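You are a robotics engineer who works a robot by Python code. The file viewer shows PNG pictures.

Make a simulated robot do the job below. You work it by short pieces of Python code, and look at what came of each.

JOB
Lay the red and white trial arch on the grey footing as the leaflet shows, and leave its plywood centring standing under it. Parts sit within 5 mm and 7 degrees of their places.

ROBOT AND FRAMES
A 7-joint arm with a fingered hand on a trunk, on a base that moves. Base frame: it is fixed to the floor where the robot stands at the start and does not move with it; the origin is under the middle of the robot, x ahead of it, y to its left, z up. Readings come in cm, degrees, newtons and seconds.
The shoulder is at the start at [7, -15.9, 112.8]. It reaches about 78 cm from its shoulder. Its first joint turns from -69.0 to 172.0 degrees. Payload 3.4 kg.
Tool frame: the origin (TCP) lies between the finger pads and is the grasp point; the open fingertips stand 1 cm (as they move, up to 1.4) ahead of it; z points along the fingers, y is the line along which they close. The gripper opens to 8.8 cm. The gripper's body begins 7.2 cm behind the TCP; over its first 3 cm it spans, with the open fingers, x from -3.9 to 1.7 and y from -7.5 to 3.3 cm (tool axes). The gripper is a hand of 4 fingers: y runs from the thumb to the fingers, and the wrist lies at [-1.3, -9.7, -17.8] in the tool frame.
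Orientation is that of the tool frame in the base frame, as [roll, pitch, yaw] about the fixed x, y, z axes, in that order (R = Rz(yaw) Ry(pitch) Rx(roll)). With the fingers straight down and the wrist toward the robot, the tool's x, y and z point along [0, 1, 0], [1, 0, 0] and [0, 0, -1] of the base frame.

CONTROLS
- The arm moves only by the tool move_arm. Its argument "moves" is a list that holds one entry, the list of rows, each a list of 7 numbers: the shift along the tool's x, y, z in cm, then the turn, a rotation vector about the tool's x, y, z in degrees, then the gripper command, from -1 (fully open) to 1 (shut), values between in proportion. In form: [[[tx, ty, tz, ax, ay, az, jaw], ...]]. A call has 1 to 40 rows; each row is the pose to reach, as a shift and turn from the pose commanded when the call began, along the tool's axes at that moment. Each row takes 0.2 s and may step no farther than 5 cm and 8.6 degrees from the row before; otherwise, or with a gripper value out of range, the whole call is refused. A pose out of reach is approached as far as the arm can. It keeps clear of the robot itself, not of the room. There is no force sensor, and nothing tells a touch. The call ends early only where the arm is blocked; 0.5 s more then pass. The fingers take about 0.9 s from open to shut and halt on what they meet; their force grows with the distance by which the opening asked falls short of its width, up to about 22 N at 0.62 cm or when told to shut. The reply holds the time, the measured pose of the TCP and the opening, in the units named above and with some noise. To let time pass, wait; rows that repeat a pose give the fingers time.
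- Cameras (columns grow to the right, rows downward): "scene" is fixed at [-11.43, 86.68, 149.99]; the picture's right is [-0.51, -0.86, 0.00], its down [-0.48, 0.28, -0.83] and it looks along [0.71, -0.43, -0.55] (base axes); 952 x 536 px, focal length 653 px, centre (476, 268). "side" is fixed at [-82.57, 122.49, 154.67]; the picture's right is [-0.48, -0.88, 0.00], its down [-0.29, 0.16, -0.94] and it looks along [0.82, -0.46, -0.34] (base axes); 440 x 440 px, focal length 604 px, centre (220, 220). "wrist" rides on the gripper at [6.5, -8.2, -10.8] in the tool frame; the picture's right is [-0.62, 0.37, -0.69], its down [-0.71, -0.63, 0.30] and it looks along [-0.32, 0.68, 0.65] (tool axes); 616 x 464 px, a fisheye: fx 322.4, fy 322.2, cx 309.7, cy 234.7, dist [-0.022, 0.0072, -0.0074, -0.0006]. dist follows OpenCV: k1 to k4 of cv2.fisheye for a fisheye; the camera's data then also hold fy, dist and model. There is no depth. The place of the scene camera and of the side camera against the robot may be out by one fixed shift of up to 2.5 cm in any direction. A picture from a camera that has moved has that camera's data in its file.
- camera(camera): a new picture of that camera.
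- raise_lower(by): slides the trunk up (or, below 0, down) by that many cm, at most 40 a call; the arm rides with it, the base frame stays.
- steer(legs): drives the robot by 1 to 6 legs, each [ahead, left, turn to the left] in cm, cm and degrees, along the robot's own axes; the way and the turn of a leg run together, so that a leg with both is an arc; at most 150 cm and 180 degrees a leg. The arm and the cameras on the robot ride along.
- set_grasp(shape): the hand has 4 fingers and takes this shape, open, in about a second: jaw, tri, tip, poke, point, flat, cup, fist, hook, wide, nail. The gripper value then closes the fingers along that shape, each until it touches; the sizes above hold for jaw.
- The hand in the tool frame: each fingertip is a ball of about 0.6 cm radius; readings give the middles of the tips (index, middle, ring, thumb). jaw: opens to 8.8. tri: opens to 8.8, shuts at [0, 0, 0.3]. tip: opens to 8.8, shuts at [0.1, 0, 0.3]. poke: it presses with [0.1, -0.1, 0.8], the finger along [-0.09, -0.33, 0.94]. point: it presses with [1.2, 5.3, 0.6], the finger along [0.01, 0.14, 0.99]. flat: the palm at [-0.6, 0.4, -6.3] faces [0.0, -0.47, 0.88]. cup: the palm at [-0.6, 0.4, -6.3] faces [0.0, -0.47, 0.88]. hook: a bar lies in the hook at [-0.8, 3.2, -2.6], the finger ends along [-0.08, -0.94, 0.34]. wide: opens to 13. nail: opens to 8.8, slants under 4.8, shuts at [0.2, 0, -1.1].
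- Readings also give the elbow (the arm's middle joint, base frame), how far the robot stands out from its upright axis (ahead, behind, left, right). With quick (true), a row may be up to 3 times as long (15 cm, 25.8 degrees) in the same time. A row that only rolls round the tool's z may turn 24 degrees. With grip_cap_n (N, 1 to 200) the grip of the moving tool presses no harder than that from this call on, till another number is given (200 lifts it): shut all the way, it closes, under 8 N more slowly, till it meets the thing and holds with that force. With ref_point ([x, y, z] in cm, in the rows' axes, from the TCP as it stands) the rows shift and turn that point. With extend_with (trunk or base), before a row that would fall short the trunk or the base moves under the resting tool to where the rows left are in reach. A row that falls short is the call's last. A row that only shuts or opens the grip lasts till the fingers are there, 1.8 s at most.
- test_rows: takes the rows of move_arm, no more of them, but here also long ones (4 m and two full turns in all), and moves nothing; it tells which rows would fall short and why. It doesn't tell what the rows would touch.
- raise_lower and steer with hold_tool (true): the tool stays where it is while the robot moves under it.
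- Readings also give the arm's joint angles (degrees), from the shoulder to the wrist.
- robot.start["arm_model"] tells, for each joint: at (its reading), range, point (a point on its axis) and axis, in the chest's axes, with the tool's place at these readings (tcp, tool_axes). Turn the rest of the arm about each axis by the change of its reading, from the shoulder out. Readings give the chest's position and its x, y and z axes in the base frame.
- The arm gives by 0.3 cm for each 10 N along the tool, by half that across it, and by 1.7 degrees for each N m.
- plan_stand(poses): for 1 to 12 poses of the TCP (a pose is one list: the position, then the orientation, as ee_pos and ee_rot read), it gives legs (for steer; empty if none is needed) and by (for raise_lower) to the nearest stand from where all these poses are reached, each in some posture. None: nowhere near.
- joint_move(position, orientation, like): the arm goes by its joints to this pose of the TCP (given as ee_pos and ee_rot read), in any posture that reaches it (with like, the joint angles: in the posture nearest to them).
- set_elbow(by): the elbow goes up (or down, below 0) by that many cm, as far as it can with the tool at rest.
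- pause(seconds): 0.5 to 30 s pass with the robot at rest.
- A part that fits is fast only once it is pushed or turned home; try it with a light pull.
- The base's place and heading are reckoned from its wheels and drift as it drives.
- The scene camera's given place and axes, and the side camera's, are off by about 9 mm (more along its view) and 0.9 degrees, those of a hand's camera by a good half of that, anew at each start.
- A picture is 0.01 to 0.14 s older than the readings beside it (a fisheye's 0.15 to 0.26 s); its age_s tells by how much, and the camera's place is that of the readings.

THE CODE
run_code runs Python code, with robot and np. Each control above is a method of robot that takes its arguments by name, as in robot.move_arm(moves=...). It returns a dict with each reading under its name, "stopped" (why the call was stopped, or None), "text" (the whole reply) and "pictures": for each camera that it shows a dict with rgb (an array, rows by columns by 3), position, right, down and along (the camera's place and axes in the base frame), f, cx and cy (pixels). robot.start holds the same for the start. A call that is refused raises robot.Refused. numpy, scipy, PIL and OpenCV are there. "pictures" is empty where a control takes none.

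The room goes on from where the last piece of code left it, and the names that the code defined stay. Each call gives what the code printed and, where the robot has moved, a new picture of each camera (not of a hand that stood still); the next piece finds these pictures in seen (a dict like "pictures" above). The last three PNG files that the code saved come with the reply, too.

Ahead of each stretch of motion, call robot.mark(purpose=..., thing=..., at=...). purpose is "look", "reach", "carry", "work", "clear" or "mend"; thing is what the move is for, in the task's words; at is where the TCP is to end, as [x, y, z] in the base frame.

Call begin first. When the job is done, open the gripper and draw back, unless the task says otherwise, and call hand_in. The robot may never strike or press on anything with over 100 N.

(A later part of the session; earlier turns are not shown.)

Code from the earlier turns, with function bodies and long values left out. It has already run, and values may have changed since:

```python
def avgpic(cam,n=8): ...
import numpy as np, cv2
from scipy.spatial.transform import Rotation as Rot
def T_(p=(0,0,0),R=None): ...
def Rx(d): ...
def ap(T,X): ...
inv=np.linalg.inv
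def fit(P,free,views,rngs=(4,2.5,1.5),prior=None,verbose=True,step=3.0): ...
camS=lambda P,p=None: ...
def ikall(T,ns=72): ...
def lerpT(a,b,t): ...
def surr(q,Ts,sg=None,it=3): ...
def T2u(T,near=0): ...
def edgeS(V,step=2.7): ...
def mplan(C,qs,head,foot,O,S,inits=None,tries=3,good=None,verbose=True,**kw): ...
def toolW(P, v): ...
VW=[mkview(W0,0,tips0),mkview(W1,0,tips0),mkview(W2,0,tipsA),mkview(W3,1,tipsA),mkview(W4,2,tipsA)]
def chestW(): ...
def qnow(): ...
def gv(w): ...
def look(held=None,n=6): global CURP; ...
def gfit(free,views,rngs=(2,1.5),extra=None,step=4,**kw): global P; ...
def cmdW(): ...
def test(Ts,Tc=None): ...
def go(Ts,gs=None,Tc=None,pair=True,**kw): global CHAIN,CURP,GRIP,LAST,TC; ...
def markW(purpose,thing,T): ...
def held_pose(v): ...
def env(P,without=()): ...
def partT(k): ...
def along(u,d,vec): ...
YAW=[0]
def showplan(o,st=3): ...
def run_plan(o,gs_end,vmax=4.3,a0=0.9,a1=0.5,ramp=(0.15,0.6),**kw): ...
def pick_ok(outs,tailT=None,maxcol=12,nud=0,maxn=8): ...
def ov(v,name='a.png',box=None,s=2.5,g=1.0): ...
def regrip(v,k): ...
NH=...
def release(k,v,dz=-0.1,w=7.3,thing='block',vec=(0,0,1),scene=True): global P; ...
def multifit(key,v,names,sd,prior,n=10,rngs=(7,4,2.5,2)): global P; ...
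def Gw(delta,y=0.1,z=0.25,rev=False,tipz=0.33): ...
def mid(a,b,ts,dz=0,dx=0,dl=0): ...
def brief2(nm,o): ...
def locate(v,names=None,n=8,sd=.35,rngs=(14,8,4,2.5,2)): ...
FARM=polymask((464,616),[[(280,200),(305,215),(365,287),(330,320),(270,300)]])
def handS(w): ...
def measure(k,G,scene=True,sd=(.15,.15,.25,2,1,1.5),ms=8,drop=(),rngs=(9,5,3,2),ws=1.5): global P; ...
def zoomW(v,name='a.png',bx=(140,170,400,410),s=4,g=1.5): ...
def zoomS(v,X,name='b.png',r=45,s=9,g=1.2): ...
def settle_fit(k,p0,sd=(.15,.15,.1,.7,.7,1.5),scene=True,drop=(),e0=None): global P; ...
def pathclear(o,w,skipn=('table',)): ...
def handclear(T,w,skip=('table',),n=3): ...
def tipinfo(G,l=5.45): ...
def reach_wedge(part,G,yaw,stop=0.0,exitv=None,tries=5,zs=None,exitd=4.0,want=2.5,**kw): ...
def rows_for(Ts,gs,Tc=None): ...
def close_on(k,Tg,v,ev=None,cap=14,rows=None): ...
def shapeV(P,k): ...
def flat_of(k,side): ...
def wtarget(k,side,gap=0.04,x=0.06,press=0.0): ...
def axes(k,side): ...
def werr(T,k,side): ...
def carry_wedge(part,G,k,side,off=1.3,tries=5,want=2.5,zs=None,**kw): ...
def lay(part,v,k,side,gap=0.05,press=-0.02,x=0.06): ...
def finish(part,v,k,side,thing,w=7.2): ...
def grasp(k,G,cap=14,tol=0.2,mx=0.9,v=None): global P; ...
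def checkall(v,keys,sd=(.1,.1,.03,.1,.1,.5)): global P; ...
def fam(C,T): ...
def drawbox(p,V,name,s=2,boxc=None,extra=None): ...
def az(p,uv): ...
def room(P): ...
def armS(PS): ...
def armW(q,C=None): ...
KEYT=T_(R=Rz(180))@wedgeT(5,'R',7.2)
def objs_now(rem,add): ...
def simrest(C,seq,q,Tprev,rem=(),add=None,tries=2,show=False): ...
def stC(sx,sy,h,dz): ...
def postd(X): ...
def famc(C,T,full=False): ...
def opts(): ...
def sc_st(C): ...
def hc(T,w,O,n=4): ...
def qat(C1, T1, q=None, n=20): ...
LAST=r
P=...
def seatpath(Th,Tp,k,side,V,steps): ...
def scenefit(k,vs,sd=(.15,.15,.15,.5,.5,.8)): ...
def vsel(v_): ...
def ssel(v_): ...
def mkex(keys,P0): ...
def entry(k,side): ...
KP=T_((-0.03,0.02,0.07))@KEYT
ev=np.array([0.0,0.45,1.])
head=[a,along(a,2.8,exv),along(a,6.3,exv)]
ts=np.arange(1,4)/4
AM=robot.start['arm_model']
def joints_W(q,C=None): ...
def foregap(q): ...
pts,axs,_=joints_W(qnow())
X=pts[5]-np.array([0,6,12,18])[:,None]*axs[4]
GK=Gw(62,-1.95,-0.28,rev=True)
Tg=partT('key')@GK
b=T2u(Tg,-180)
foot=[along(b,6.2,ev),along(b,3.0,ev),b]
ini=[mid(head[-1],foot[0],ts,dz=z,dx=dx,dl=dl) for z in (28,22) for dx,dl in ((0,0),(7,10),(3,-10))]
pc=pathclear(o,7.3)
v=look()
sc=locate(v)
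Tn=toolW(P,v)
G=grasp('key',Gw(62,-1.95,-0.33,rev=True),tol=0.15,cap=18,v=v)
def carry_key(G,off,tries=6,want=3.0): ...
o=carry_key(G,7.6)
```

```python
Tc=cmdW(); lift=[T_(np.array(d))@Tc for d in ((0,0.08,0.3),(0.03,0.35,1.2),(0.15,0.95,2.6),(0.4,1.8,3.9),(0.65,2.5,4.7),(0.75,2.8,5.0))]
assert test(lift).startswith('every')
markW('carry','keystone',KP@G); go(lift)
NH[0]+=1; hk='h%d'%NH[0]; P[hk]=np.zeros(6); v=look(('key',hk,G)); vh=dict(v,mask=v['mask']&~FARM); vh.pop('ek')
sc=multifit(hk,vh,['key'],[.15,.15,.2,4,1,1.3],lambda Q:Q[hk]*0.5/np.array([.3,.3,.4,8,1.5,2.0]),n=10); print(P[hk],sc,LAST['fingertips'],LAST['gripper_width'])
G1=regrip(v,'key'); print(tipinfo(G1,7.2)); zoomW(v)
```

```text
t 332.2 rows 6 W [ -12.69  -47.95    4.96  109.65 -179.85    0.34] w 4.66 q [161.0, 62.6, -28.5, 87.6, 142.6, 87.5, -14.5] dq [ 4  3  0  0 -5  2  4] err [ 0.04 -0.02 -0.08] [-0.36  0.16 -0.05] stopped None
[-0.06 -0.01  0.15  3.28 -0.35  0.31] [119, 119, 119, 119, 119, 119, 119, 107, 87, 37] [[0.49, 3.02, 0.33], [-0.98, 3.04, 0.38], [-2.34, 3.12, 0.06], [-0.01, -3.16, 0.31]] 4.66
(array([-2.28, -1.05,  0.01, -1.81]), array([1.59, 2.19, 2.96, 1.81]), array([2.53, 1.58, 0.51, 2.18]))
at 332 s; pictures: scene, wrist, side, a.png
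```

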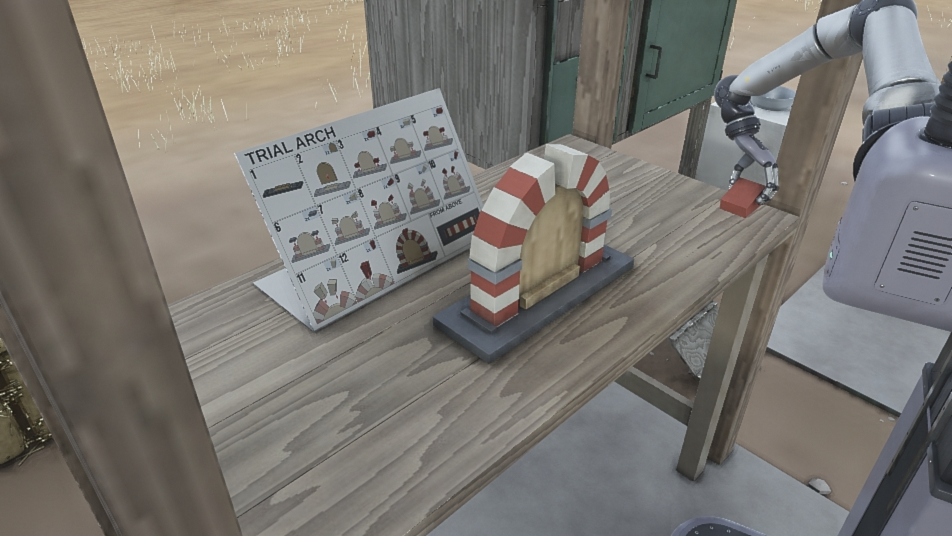

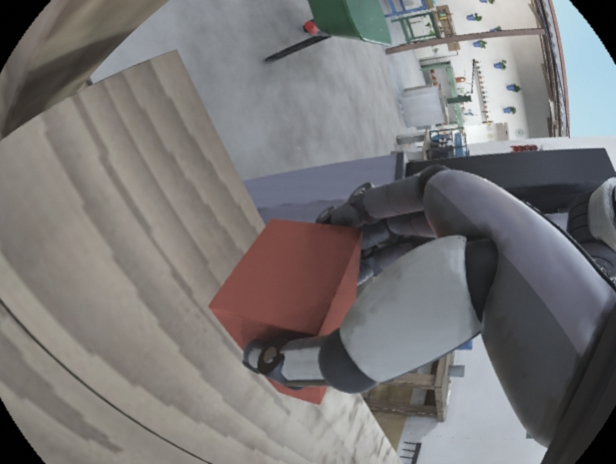

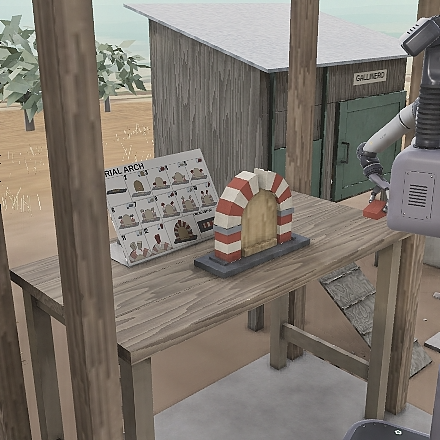

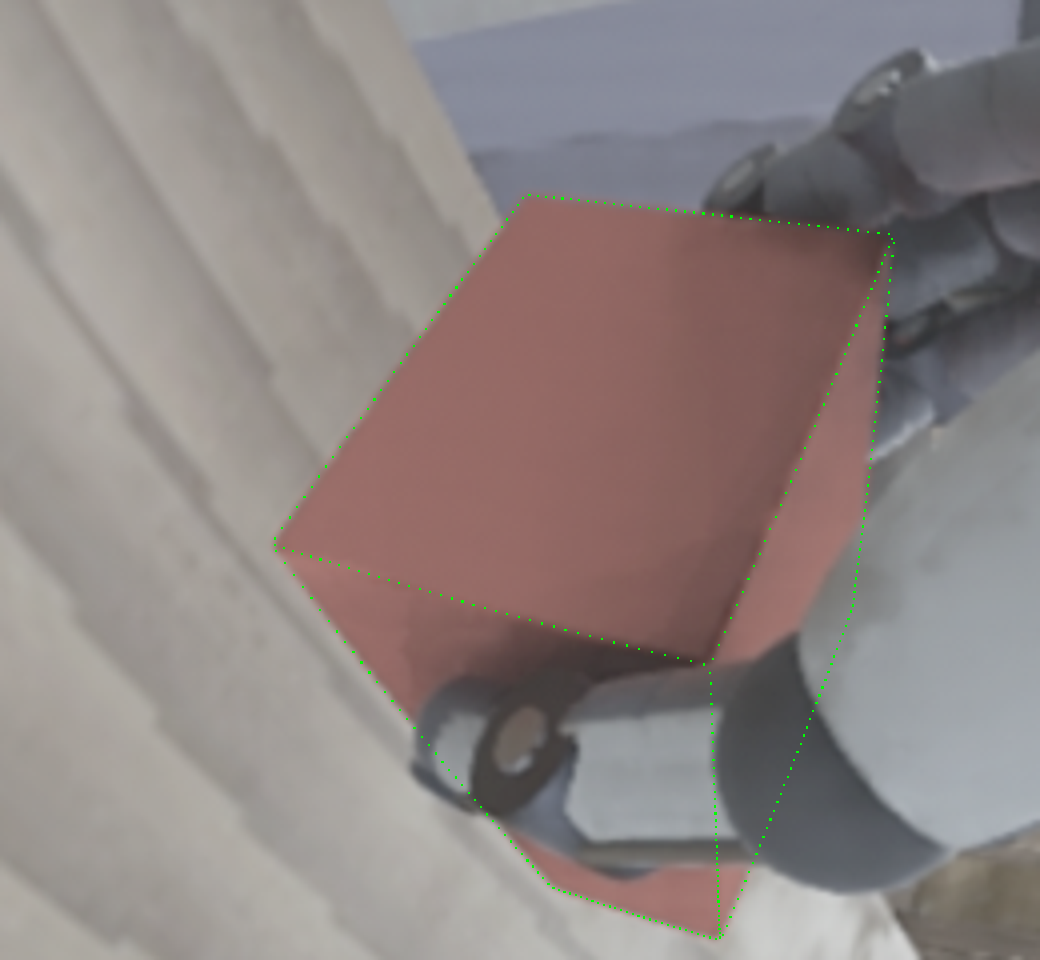

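```python
G=G1; YAW[0]=T2u(cmdW(),-180)[4]
def carry_key2(G,off,tries=6,want=2.8):
    a=T2u(cmdW(),YAW[0]); b=T2u(T_((0,0,off))@KP@G); V=shapeV(P,'key'); pv=np.array([0,-2.0,-0.3])
    S_=np.vstack([handS(5.5),edgeS(ap(inv(G),V))]+[np.c_[ap(inv(G),(V-pv)@Rx(-an).T+pv),np.full(8,0.2)] for an in (25,55)])
    head=[a,along(a,1.5,(0.25,1,0.6))]; foot=[along(b,2.6,(0.1,-1,0.55)),b]; ts=np.arange(1,4)/4
    ini=[mid(head[-1],foot[0],ts,dz=z,dx=dx,dl=dl) for z in (18,26) for dx,dl in ((0,0),(7,10),(3,-12))]
    mplan(chestW(),qnow(),head,foot,env(P,['key']),S_,inits=ini,tries=tries,gens=26,want=want,skip=(3,0.5),tail=np.array([T2u(T_((0,0,off-1))@KP@G)]),verbose=False)
    for x in mplan.all: brief2('key',x); x['terms']['arm']=0
    return pick_ok([x for x in mplan.all if x['qtail'][5]>0 and x['qtail'][4]>-30],KP@G,nud=3,maxcol=25)
print(np.round((shapeV(P,'key')-[0,-2,-.3])@Rx(-25).T+[0,-2,-.3],1)[:4])
o=carry_key2(G,7.6)
if o is not None: showplan(o,3); print(np.round(o['d'],1),np.round(o['da'],1))
```

```text
[[-2.8 -4.3 -1.4]
 [-2.8  2.7 -3.5]
 [-2.8  3.7 -1.3]
 [-2.8 -2.4  2.7]]
key       cost-L   25 L 130 col 0.0 arm 4.9 body 12.8 margin 10 maxdq 6 [141  52  49 120  61  26 -47] yaw 0
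key       cost-L   24 L 130 col 0.0 arm 4.9 body 13.2 margin 10 maxdq 6 [141  52  49 120  61  26 -47] yaw 0
key       cost-L   25 L 130 col 0.0 arm 4.9 body 12.6 margin 10 maxdq 6 [141  52  49 120  61  26 -47] yaw 0
key       cost-L   25 L 130 col 0.0 arm 4.9 body 13.1 margin 10 maxdq 6 [142  51  48 120  61  26 -46] yaw 0
key       cost-L   25 L 130 col 0.0 arm 4.9 body 12.7 margin 10 maxdq 5 [140  52  50 120  61  27 -48] yaw 0
key       cost-L   25 L 131 col 0.0 arm 4.9 body 12.8 margin 10 maxdq 6 [140  52  50 120  61  27 -48] yaw 0
cost 155 L 130 {'col': 0.0, 'arm': 0, 'body': 0.0, 'err': 0.0, 'lim': 6.6, 'end': 1.7, 'jv': 8.7, 'bend': 2.1, 'lean': 0.0} margin 11 arm 4.9 body 12.8 qend [141  52  49 120  61  26 -47]
[ -12.7  -47.9    4.9  109.8 -180.     0. ] 0.8 [159  60 -29  87 144  86 -16]
[ -10.2  -44.5    6.1  106.5 -169.4    0.5] 1.9 [149  55 -16  89 142  86 -15]
[  -7.8  -42.2    6.6  102.8 -157.4    1. ] 2.3 [141  48  -7  89 138  86 -16]
[  -5.6  -39.5    7.8   99.2 -145.7    1. ] 3.6 [139  42  -1  91 134  85 -18]
[  -3.5  -36.5    9.6   95.7 -134.4    0.5] 4.0 [138  36   2  93 131  84 -20]
[  -1.5  -33.4   11.8   92.3 -123.2   -0.3] 4.0 [140  31   6  95 127  84 -22]
[   0.4  -30.2   14.2   89.  -112.3   -1.2] 4.0 [141  26  10  96 124  83 -25]
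[   2.1  -27.    16.7   85.6 -101.5   -2.1] 4.0 [144  23  14  96 120  81 -29]
[  3.8 -23.8  19.3  81.9 -90.7  -3. ] 4.0 [146  21  17  97 116  79 -34]
[  5.2 -20.6  21.9  77.9 -79.9  -3.9] 4.0 [148  20  21  97 113  75 -38]
[  6.4 -17.5  24.6  73.6 -69.2  -4.7] 3.1 [150  21  24  98 109  71 -43]
[  7.3 -14.4  27.3  68.9 -58.5  -5.4] 3.2 [152  23  28  98 105  67 -48]
[  7.6 -11.5  29.8  63.5 -47.7  -5.7] 3.2 [153  26  33  99 101  63 -52]
[  7.1  -8.9  31.7  57.2 -36.7  -5.3] 3.2 [153  32  37 102  95  57 -55]
[  5.8  -6.7  32.9  50.2 -25.9  -4.2] 3.2 [153  39  41 108  88  50 -56]
[  3.7  -5.   33.3  42.7 -15.4  -2.4] 3.2 [151  47  44 114  80  42 -57]
[ 1.5 -2.9 33.4 35.3 -5.1 -0.6] 2.7 [148  52  47 118  74  32 -57]
[ 0.2 -0.  32.5 31.5  0.2  0.4] 2.0 [142  51  49 119  64  26 -49]
[0.8 1.5 1.7 1.9 2.  2.1 2.3 2.7 3.1 3.6 4.  4.  4.  4.  4.  4.  4.  4.  4.  4.  4.  4.  4.  4.  4.  4.  4.  4.  3.7 3.5 3.1 2.9 3.2 3.2 3.  3.1 3.2
 3.4 3.3 3.2 3.2 3.2 3.2 3.1 3.1 3.2 3.  2.8 2.7 2.8 2. ] [4.9 6.  6.  6.  6.  6.  6.  6.  6.  6.  6.  6.  6.  6.  6.  6.  6.  6.  6.  6.  6.  6.  6.  6.  6.  6.  6.  6.  6.  6.  6.  6.  6.  6.  6.  6.  6.
 6.  6.  6.  6.  6.  6.  6.  6.  6.  6.  6.  6.  6.  6.  6. ]
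at 332 s; pictures: scene, wrist, side
```

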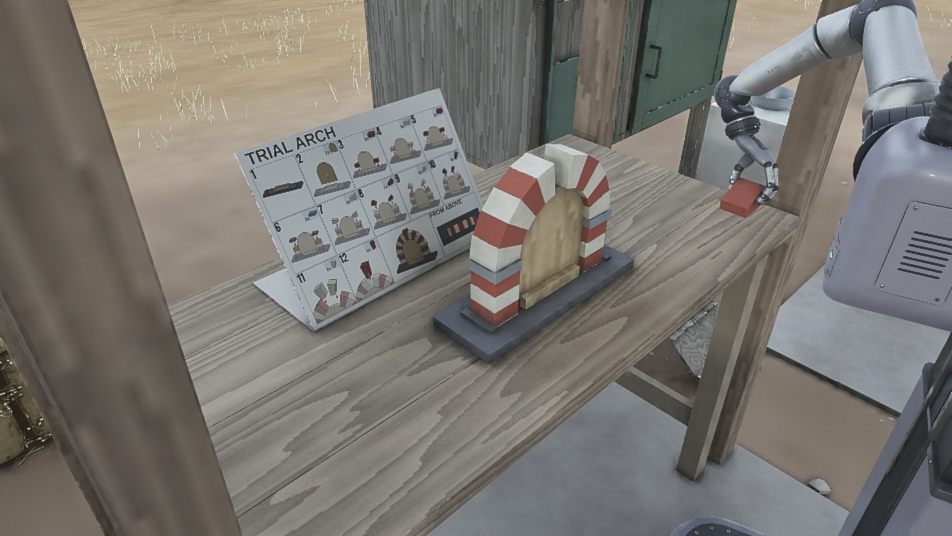

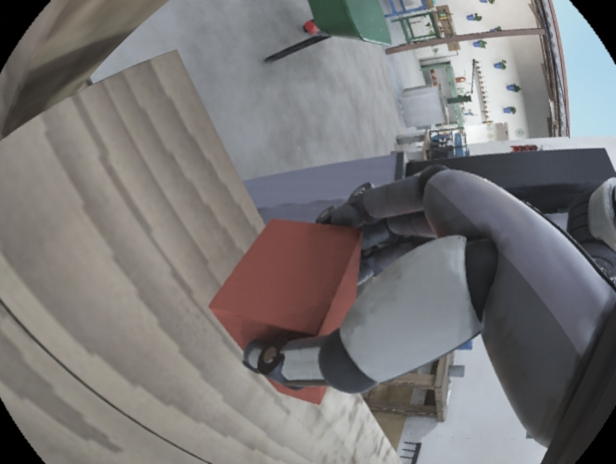

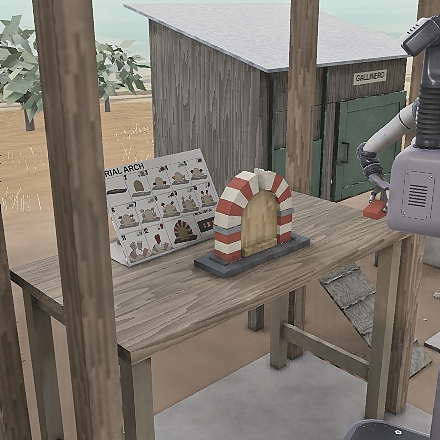

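```python
markW('carry','keystone',KP@G); run_plan(o,None,vmax=4.2,a0=0.55,a1=0.45)
def kerr(T):
    return 'from place %s rot %s'%(np.round(T[:3,3]-KP[:3,3],2),np.round(Rot.from_matrix(T[:3,:3]@KP[:3,:3].T).as_rotvec(degrees=True),1))
v=measure('key',G,sd=(.15,.25,.25,3,1,1.5),ms=10); print(kerr(held_pose(v))); print('tips',*tipinfo(regrip(v,'key'),7.2),LAST['fingertips']); zoomW(v); zoomS(v,(0,0,27),r=50,s=9)
```

```text
t 340.3 rows 35 W [ 0.19 -0.11 32.61 31.39  0.08  0.45] w 4.67 q [147.5, 49.5, 44.4, 120.1, 63.7, 23.9, -45.8] dq [ 3 -1 -3  0  0 -1  3] err [ 0.09  0.04 -0.13] [-0.14  0.07  0.01] stopped None
wrist [  -0.01    0.16   30.13    0.76 -127.35  123.11] e [ 0.06  0.08  0.23 -0.1  -0.22  0.05] slip [-0.1  -0.29  0.11  1.74 -1.72  2.3 ] [115, 115, 115, 115, 115, 115, 115, 115, 115, 115] [553, 553, 553, 553, 553]
fit [(1026, 0.24), (154, 0.23), (72, 0.44)]
both  [  -0.08   -0.03   30.27    0.56 -125.59  124.94] sd [0.01 0.01 0.01 0.16 0.17 0.07]
from place [-0.05 -0.05  7.39] rot [ 0.3  2.3 -1.8]
tips [-2.55 -1.33 -0.27 -1.84] [1.47 2.07 2.83 1.85] [2.73 1.78 0.71 2.15] [[0.38, 2.95, 0.29], [-0.83, 2.95, 0.33], [-2.38, 2.81, -0.02], [0.07, -3.17, 0.23]]
at 340 s; pictures: scene, wrist, side, a.png, b.png
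```

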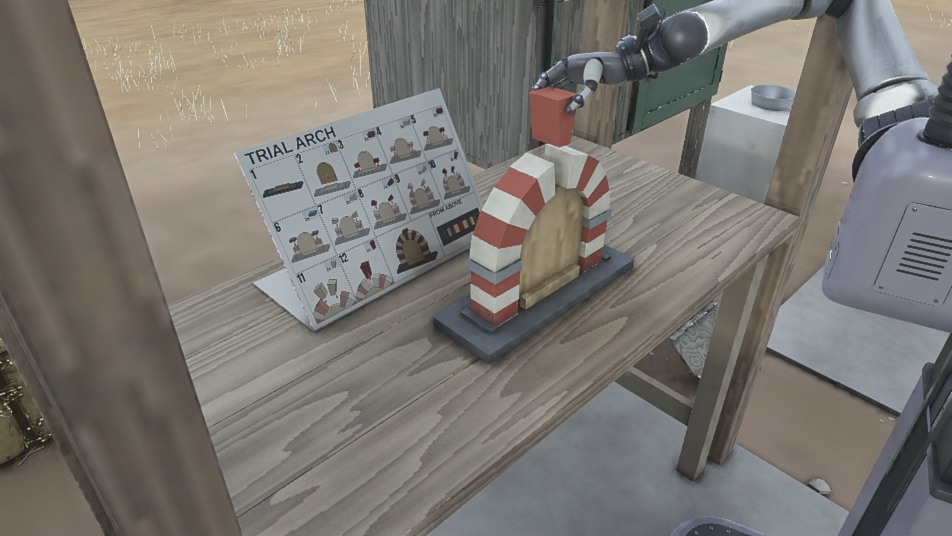

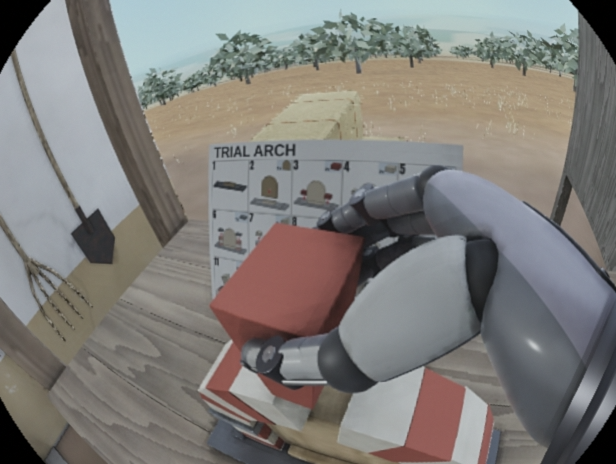

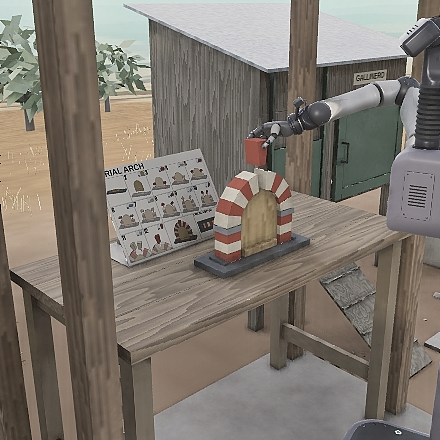

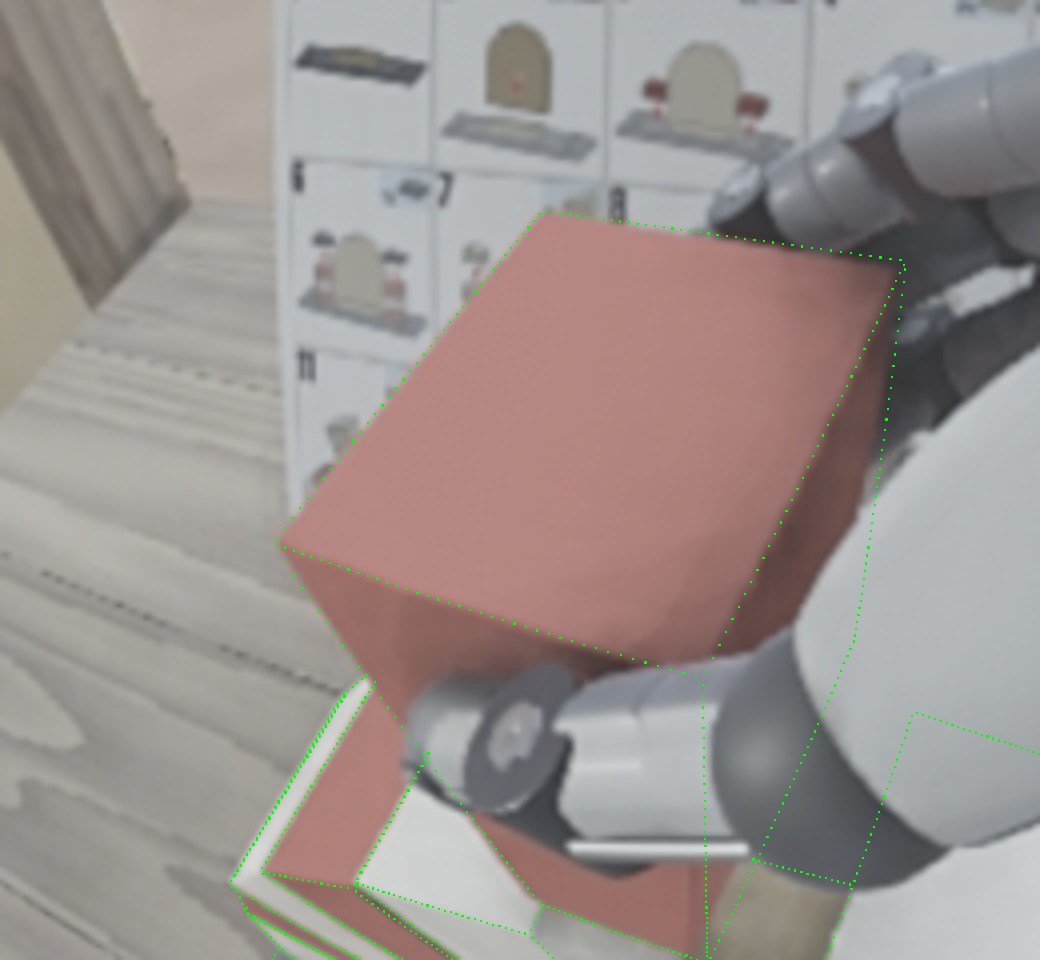

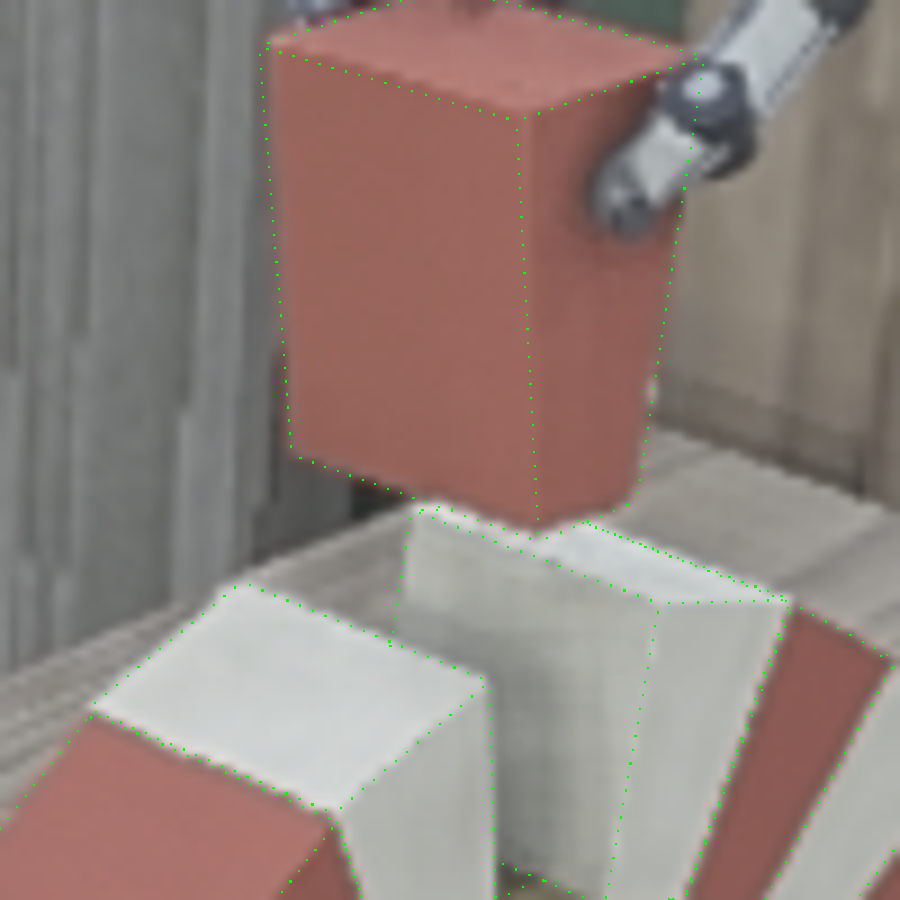

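```python
hk=v['held'][1]; k0=P['keyd'].copy(); v1=VW[-2]; hk1=v1['held'][1]; vh1={kk:x for kk,x in v1.items() if kk!='ek'}; vh1['mask']=v1['mask']&~FARM; vh1['names']=['key']
gfit([hk,hk1,'keyd'],[v['vo'],v['vh'],dict(v['vs'],w=1.5,names=['key']),vh1],rngs=(2.5,2,1.5),step=2,extra=lambda Q:np.r_[(Q['keyd']-k0)*0.5/0.1,Q[hk]*0.5/np.array([.3,.4,.3,4,3,3]),Q[hk1]*0.5/np.array([.3,.4,.3,5,3,3])])
print(P['keyd'],fit.sd['keyd'],kerr(held_pose(v)),fit.sd[hk])
lk=P['keyd'][0]; KP=T_((-0.03,0.02,19.27+lk/2),KEYT[:3,:3]); print(kerr(held_pose(v)))
G=regrip(v,'key'); print(handclear(KP@G,5.3,skip=('table','key'),n=7)); print(T2u(KP@G))
Tn=toolW(P,v); Th=held_pose(v); h0=Th[2,3]-KP[2,3]
Ts=[lerpT(Tn,T_((0,0,h0-0.5))@KP@G,0.8)]+[T_((0,0,h))@KP@G for h in (h0-1.5,h0-2.9,3.2,2.2,1.7,1.6)]
print(test(Ts,Tn),np.int32(surr(qnow(),[inv(chestW())@T for T in Ts])[0]))
```

```text
fit [(1026, 0.24), (171, 0.13), (67, 0.25), (163, 0.1)]
[7.13 2.36 5.42] [0.02 0.01 0.01] from place [-0.12  0.03  7.45] rot [ 2.1  2.3 -1.4] [0.01 0.01 0.01 0.1  0.13 0.09]
from place [-0.12  0.03  7.5 ] rot [ 2.1  2.3 -1.4]
[(13, 0.19, 'w5'), (9, 0.4, 'w5'), (5, 0.46, 'w5'), (10, 0.61, 'w5'), (0, 0.94, 'w6'), (8, 0.95, 'w5'), (12, 1.02, 'w6')]
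[ 0.31  0.01 24.91 33.34  1.74  2.62]
every row is in reach [[146  49  43 119  62  22 -47]
 [144  49  44 120  57  23 -45]
 [141  50  45 121  52  24 -42]
 [138  51  47 121  48  25 -40]
 [136  52  47 122  44  25 -38]
 [134  52  48 122  43  26 -37]
 [134  52  48 122  42  26 -37]]
at 340 s; pictures: scene, wrist, side
```

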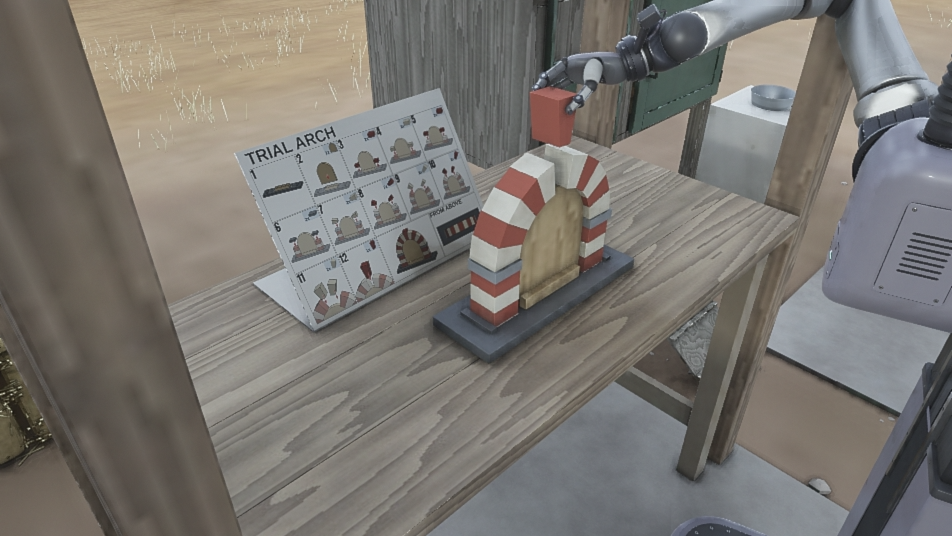

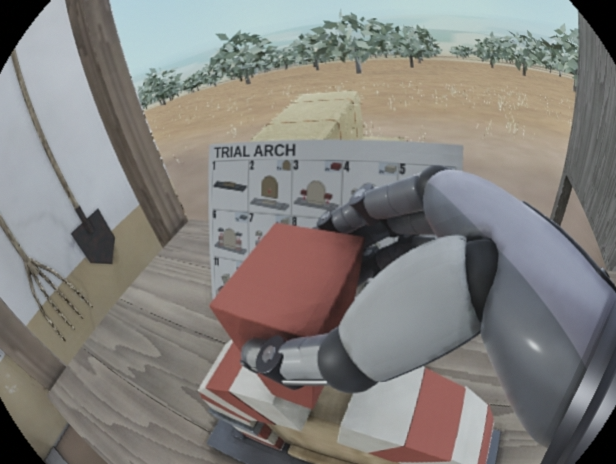

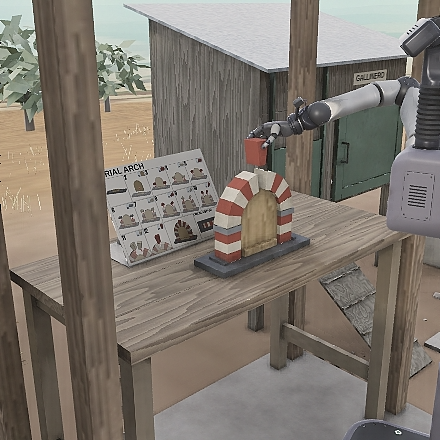

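```python
markW('carry','keystone',KP@G); go(Ts,Tc=Tn,pair=False)
v=measure('key',G,sd=(.1,.12,.12,1.5,1,1),ms=6); print(kerr(held_pose(v))); print('tips',*tipinfo(regrip(v,'key'),7.13),LAST['fingertips']); zoomW(v); zoomS(v,(0,0,23),r=45,s=10)
```

```text
t 341.9 rows 7 W [ 0.09  0.03 26.44 33.64  1.73  2.6 ] w 4.67 q [135.8, 52.6, 47.7, 123.0, 43.7, 26.3, -37.6] dq [1 0 0 0 0 0 0] err [-0.04 -0.22  0.05] [-0.   -0.3   0.02] stopped None
wrist [  -0.03   -0.03   24.19   -0.32  127.62 -125.8 ] e [ 0.15 -0.24 -0.02 -0.02 -0.09 -0.06] slip [ 0.03 -0.35  0.03  1.13  0.62 -0.43] [110, 110, 109, 109, 109, 108] [638, 638, 638, 638, 638]
fit [(1194, 0.25), (168, 0.16), (51, 0.42)]
both  [  -0.03   -0.03   24.19   -0.31  127.75 -125.73] sd [0.01 0.01 0.01 0.14 0.14 0.09]
from place [-0.   -0.05  1.36] rot [ 0.9 -0.4  0.7]
tips [-2.78 -1.6  -0.59 -2.14] [1.53 2.2  3.02 1.85] [2.73 1.72 0.6  2.22] [[0.38, 2.85, 0.29], [-0.83, 2.95, 0.33], [-2.35, 2.96, -0.01], [-0.06, -3.13, 0.25]]
at 342 s; pictures: scene, wrist, side, a.png, b.png
```

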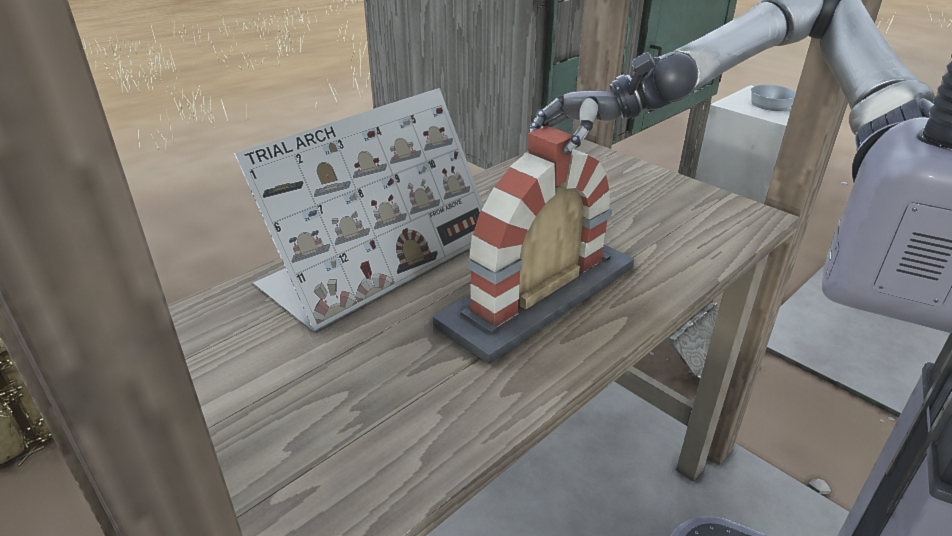

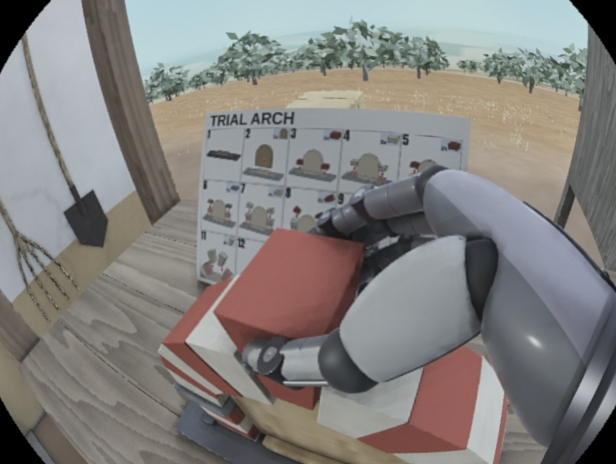

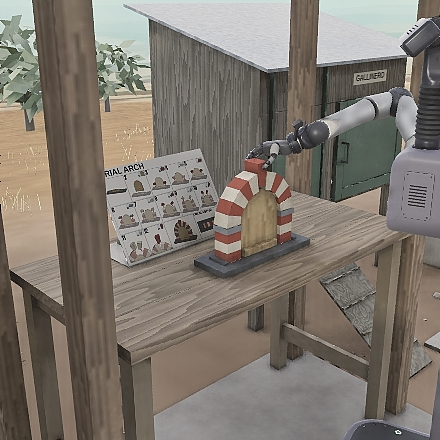

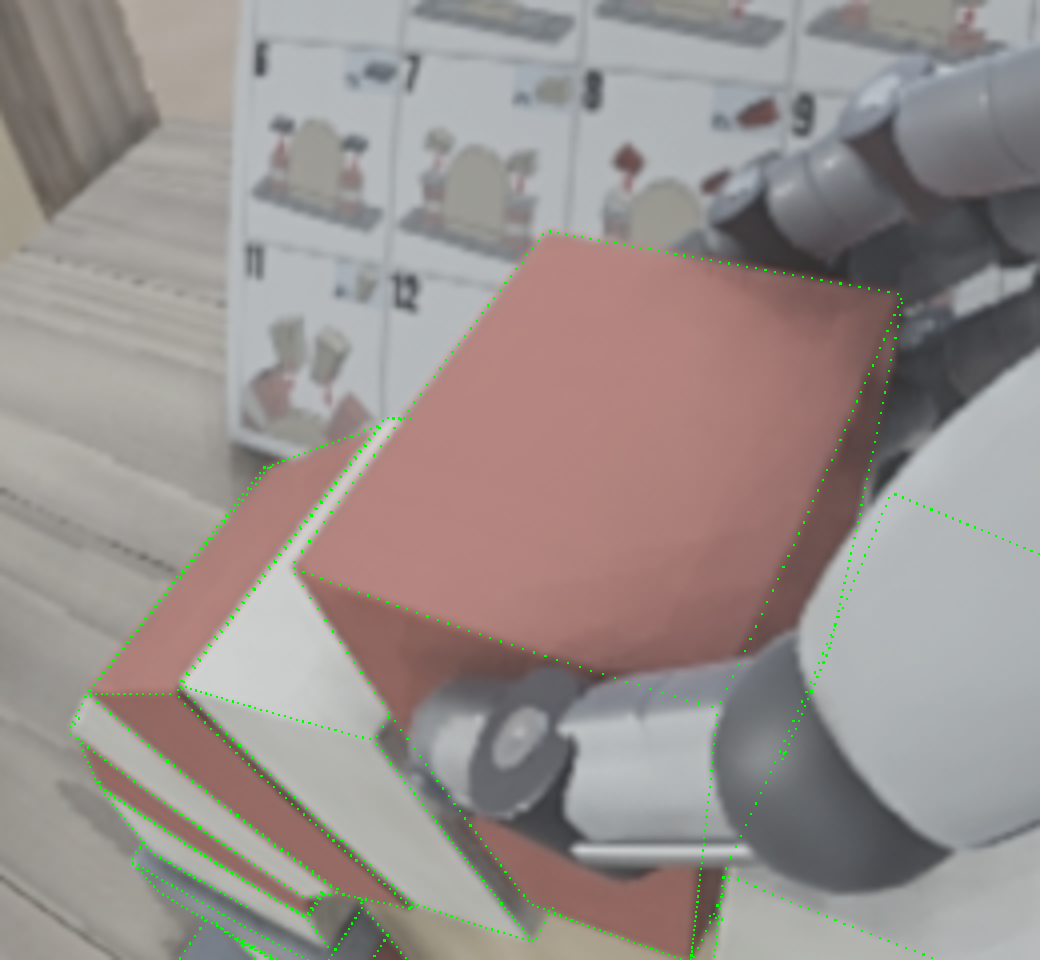

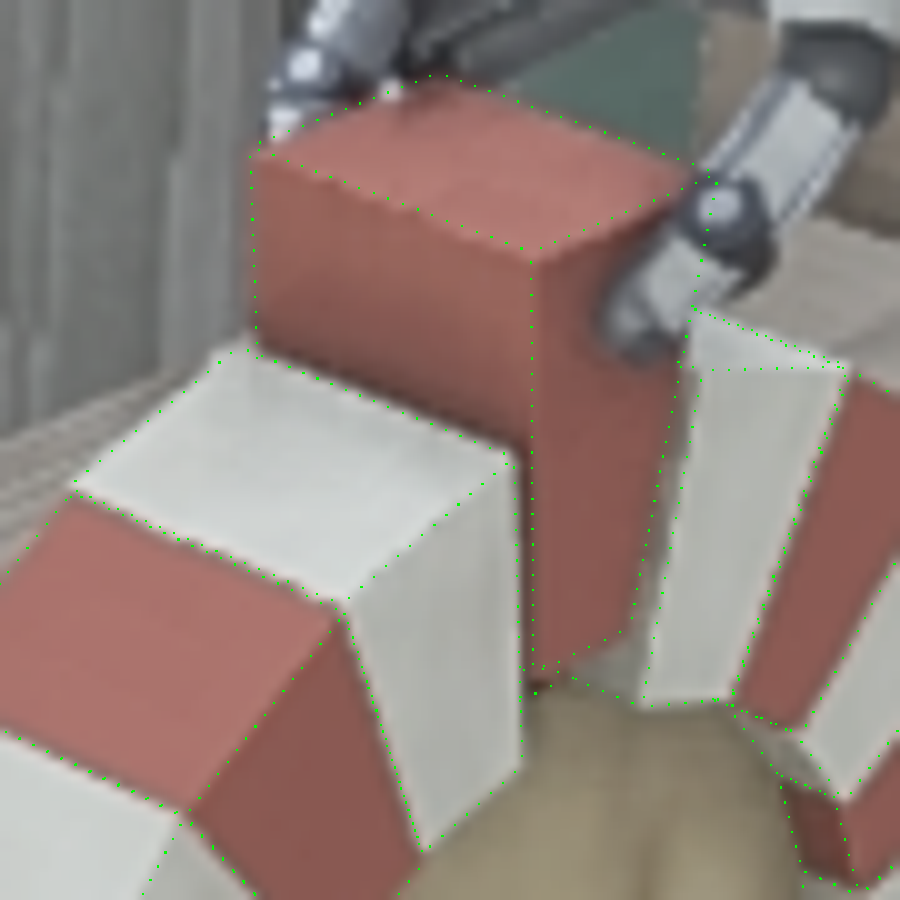

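```python
G=regrip(v,'key'); Tn=toolW(P,v); print(handclear(T_((0,0,.12))@KP@G,5.3,skip=('table','key'),n=4))
Ts=[lerpT(Tn,T_((0,0,0.95))@KP@G,0.85)]+[T_((0,0,h))@KP@G for h in (0.55,0.25,0.12)]
markW('carry','keystone',Ts[-1]); go(Ts,Tc=Tn,pair=False)
v=measure('key',G,sd=(.1,.15,.1,1.5,1,1),ms=6); print(kerr(held_pose(v))); print('tips',*tipinfo(regrip(v,'key'),7.13),LAST['fingertips']); zoomW(v); zoomS(v,(0,0,23),r=45,s=10)
```

```text
[(9, 0.35, 'w5'), (13, 0.58, 'w5'), (5, 0.68, 'w5'), (8, 0.93, 'w5')]
t 343.0 rows 4 W [ 0.22  0.07 25.47 34.55  0.84  2.16] w 4.67 q [133.9, 52.0, 48.2, 123.1, 41.5, 28.1, -35.8] dq [0 0 0 0 0 0 0] err [ 0.11 -0.07 -0.02] [-0.29 -0.03  0.2 ] stopped None
wrist [  -0.01    0.07   22.99    0.68  126.67 -126.54] e [ 0.05 -0.01  0.06  0.04 -0.23 -0.03] slip [ 0.04 -0.03 -0.03 -0.05  0.52 -0.97] [110, 109, 109, 109, 109, 109] [647, 647, 646, 646, 646]
fit [(1185, 0.27), (165, 0.22), (41, 0.13)]
both  [  -0.01    0.08   22.98    0.79  126.87 -126.42] sd [0.01 0.01 0.01 0.14 0.15 0.09]
from place [0.02 0.06 0.15] rot [ 0.2 -1.   0.3]
tips [-2.76 -1.58 -0.58 -2.22] [1.53 2.2  3.02 1.81] [2.72 1.71 0.6  2.28] [[0.4, 2.98, 0.3], [-0.83, 2.95, 0.33], [-2.35, 2.96, -0.01], [-0.06, -3.13, 0.25]]
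at 343 s; pictures: scene, wrist, side, a.png, b.png
```

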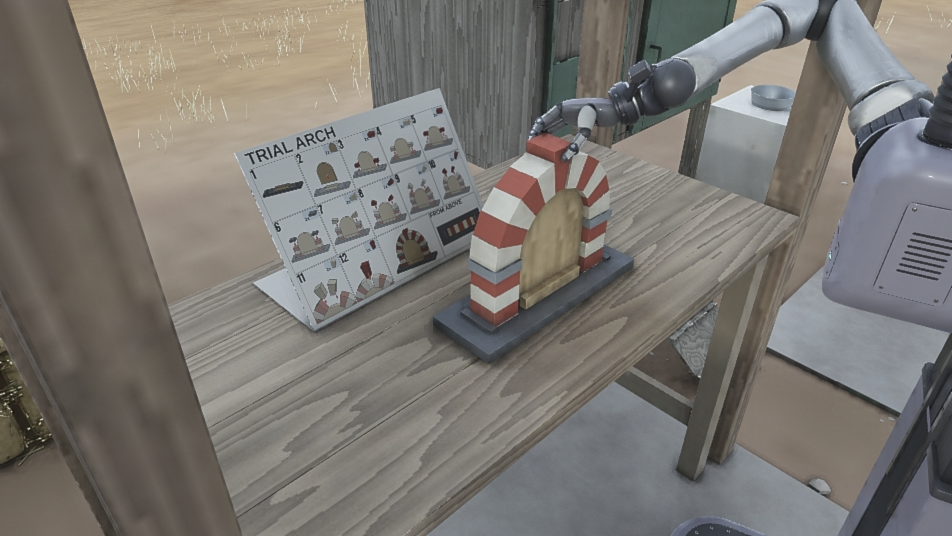

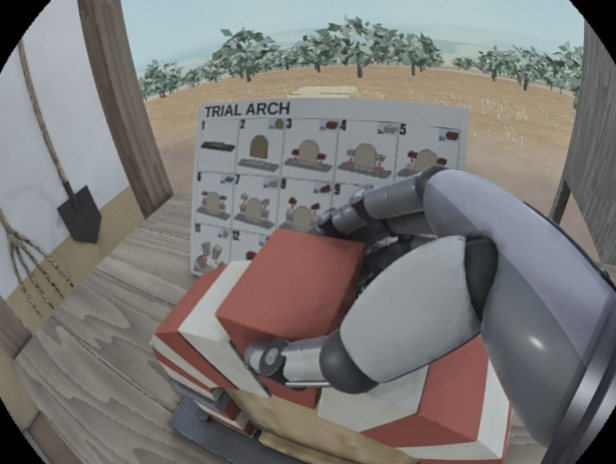

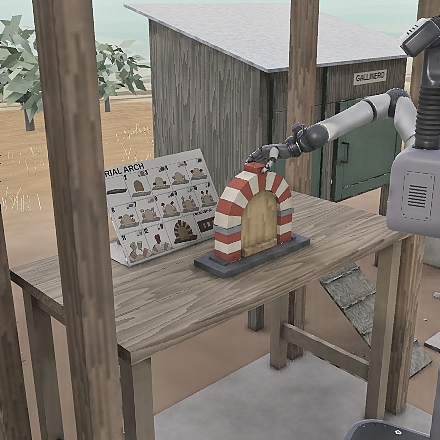

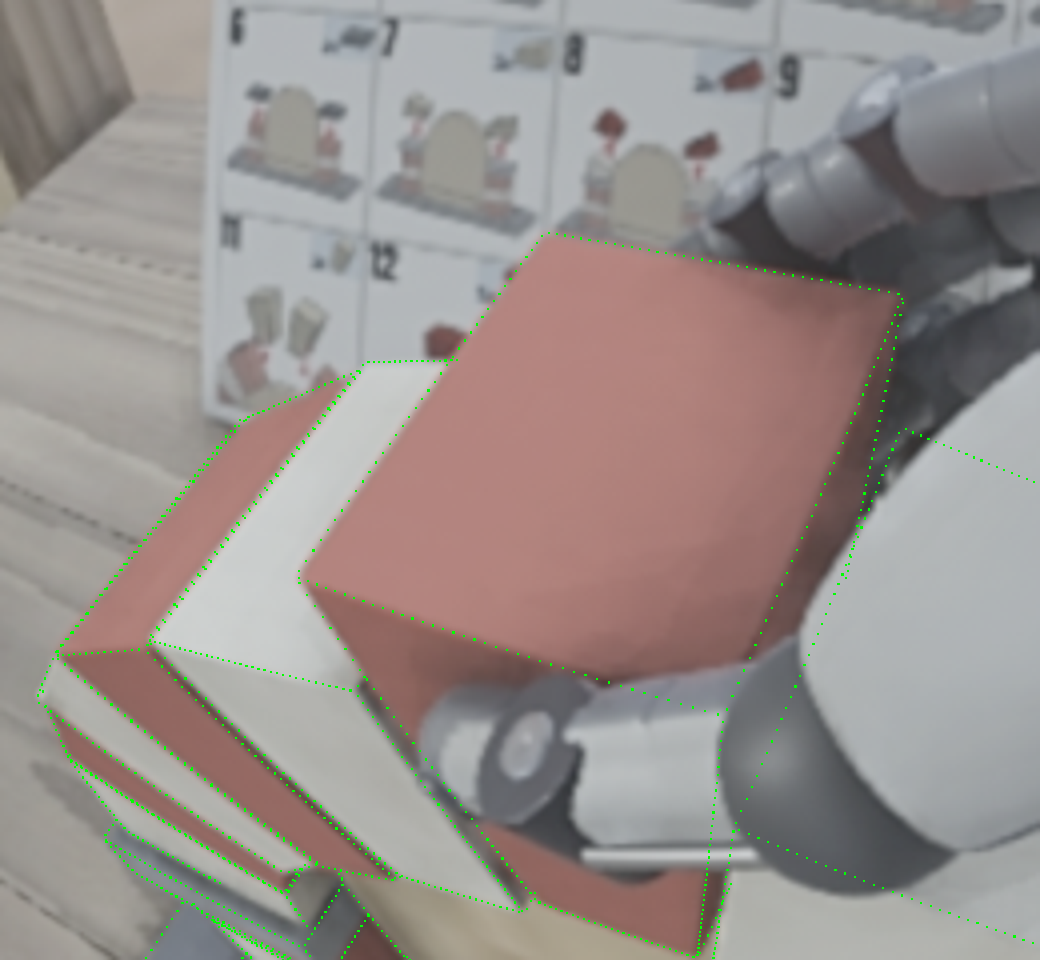

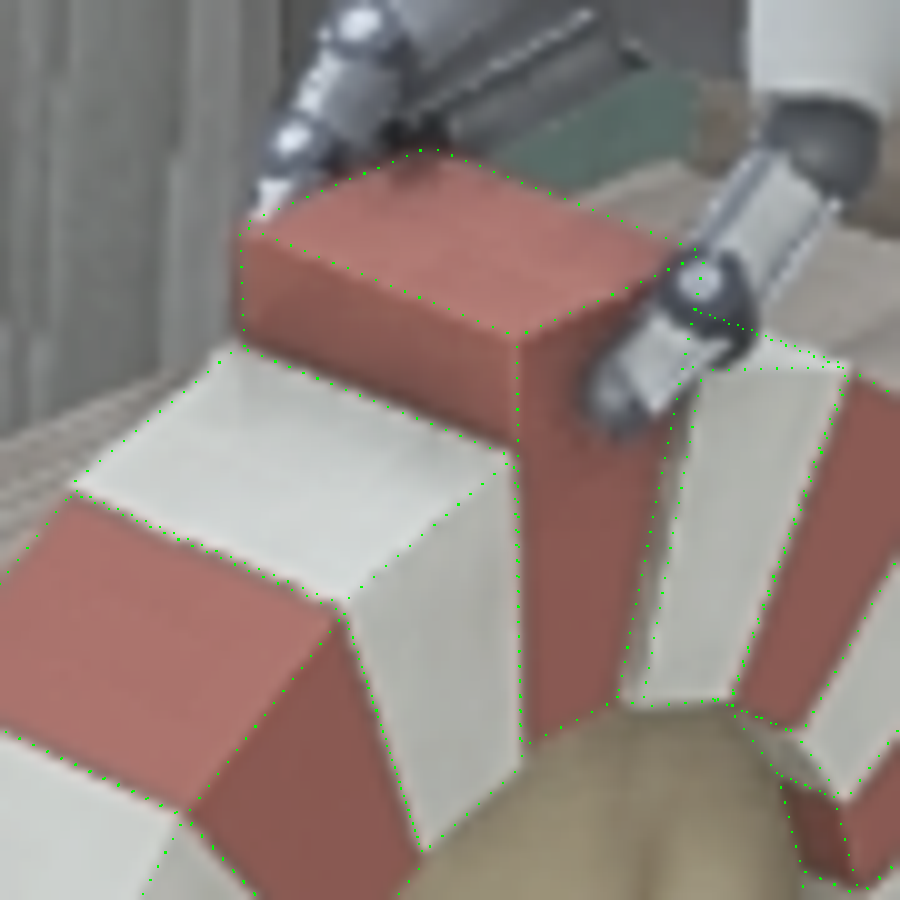

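```python
e0=P[v['ek']]; p0=release('key',v,dz=-0.08,w=7.4,thing='keystone'); v=settle_fit('key',p0,e0=e0,sd=(.15,.15,.2,1.5,1.5,1.5))
print(kerr(partT('key'))); checkall(v,['key','w5','w6','r4','r3','cen'],sd=(.15,.15,.15,.3,.3,.8)); zoomW(v); zoomS(v,(0,0,23),r=45,s=10); print(handclear(toolW(P,v),7.4,n=5))
```

```text
t 344.2 rows 2 W [ 0.16  0.02 25.25 34.55  0.87  2.22] w 7.59 q [133.6, 52.2, 48.2, 123.3, 41.1, 28.2, -35.6] dq [0 0 0 0 0 0 0] err [-0.13 -0.12 -0.  ] [-0.17 -0.15  0.04] stopped None
fit [(1176, 0.28), (159, 0.18), (50, 0.15)]
placed key [   0.05    0.04   22.87   -0.1   126.71 -127.38] moved [-0.51  0.79 -0.  ] [ 0.05 -0.04 -0.11] e [ 0.04  0.04  0.09  0.03 -0.21 -0.02]
tool [ 0.21  0.05 25.17 34.43  1.04  2.22]
from place [0.08 0.02 0.04] rot [-0.3 -0.2  0.3]
{'key': array([-0.,  0.,  0.]), 'w5': array([-0.  , -0.01,  0.  ]), 'w6': array([-0.02, -0.02,  0.  ]), 'r4': array([ 0.02,  0.04, -0.02]), 'r3': array([ 0.01,  0.01, -0.01]), 'cen': array([-0.01, -0.  ,  0.06])}
[(12, 0.71, 'key'), (13, 0.73, 'key'), (10, 0.75, 'w5'), (6, 0.83, 'key'), (14, 0.85, 'key')]
at 344 s; pictures: scene, wrist, side, a.png, b.png
```

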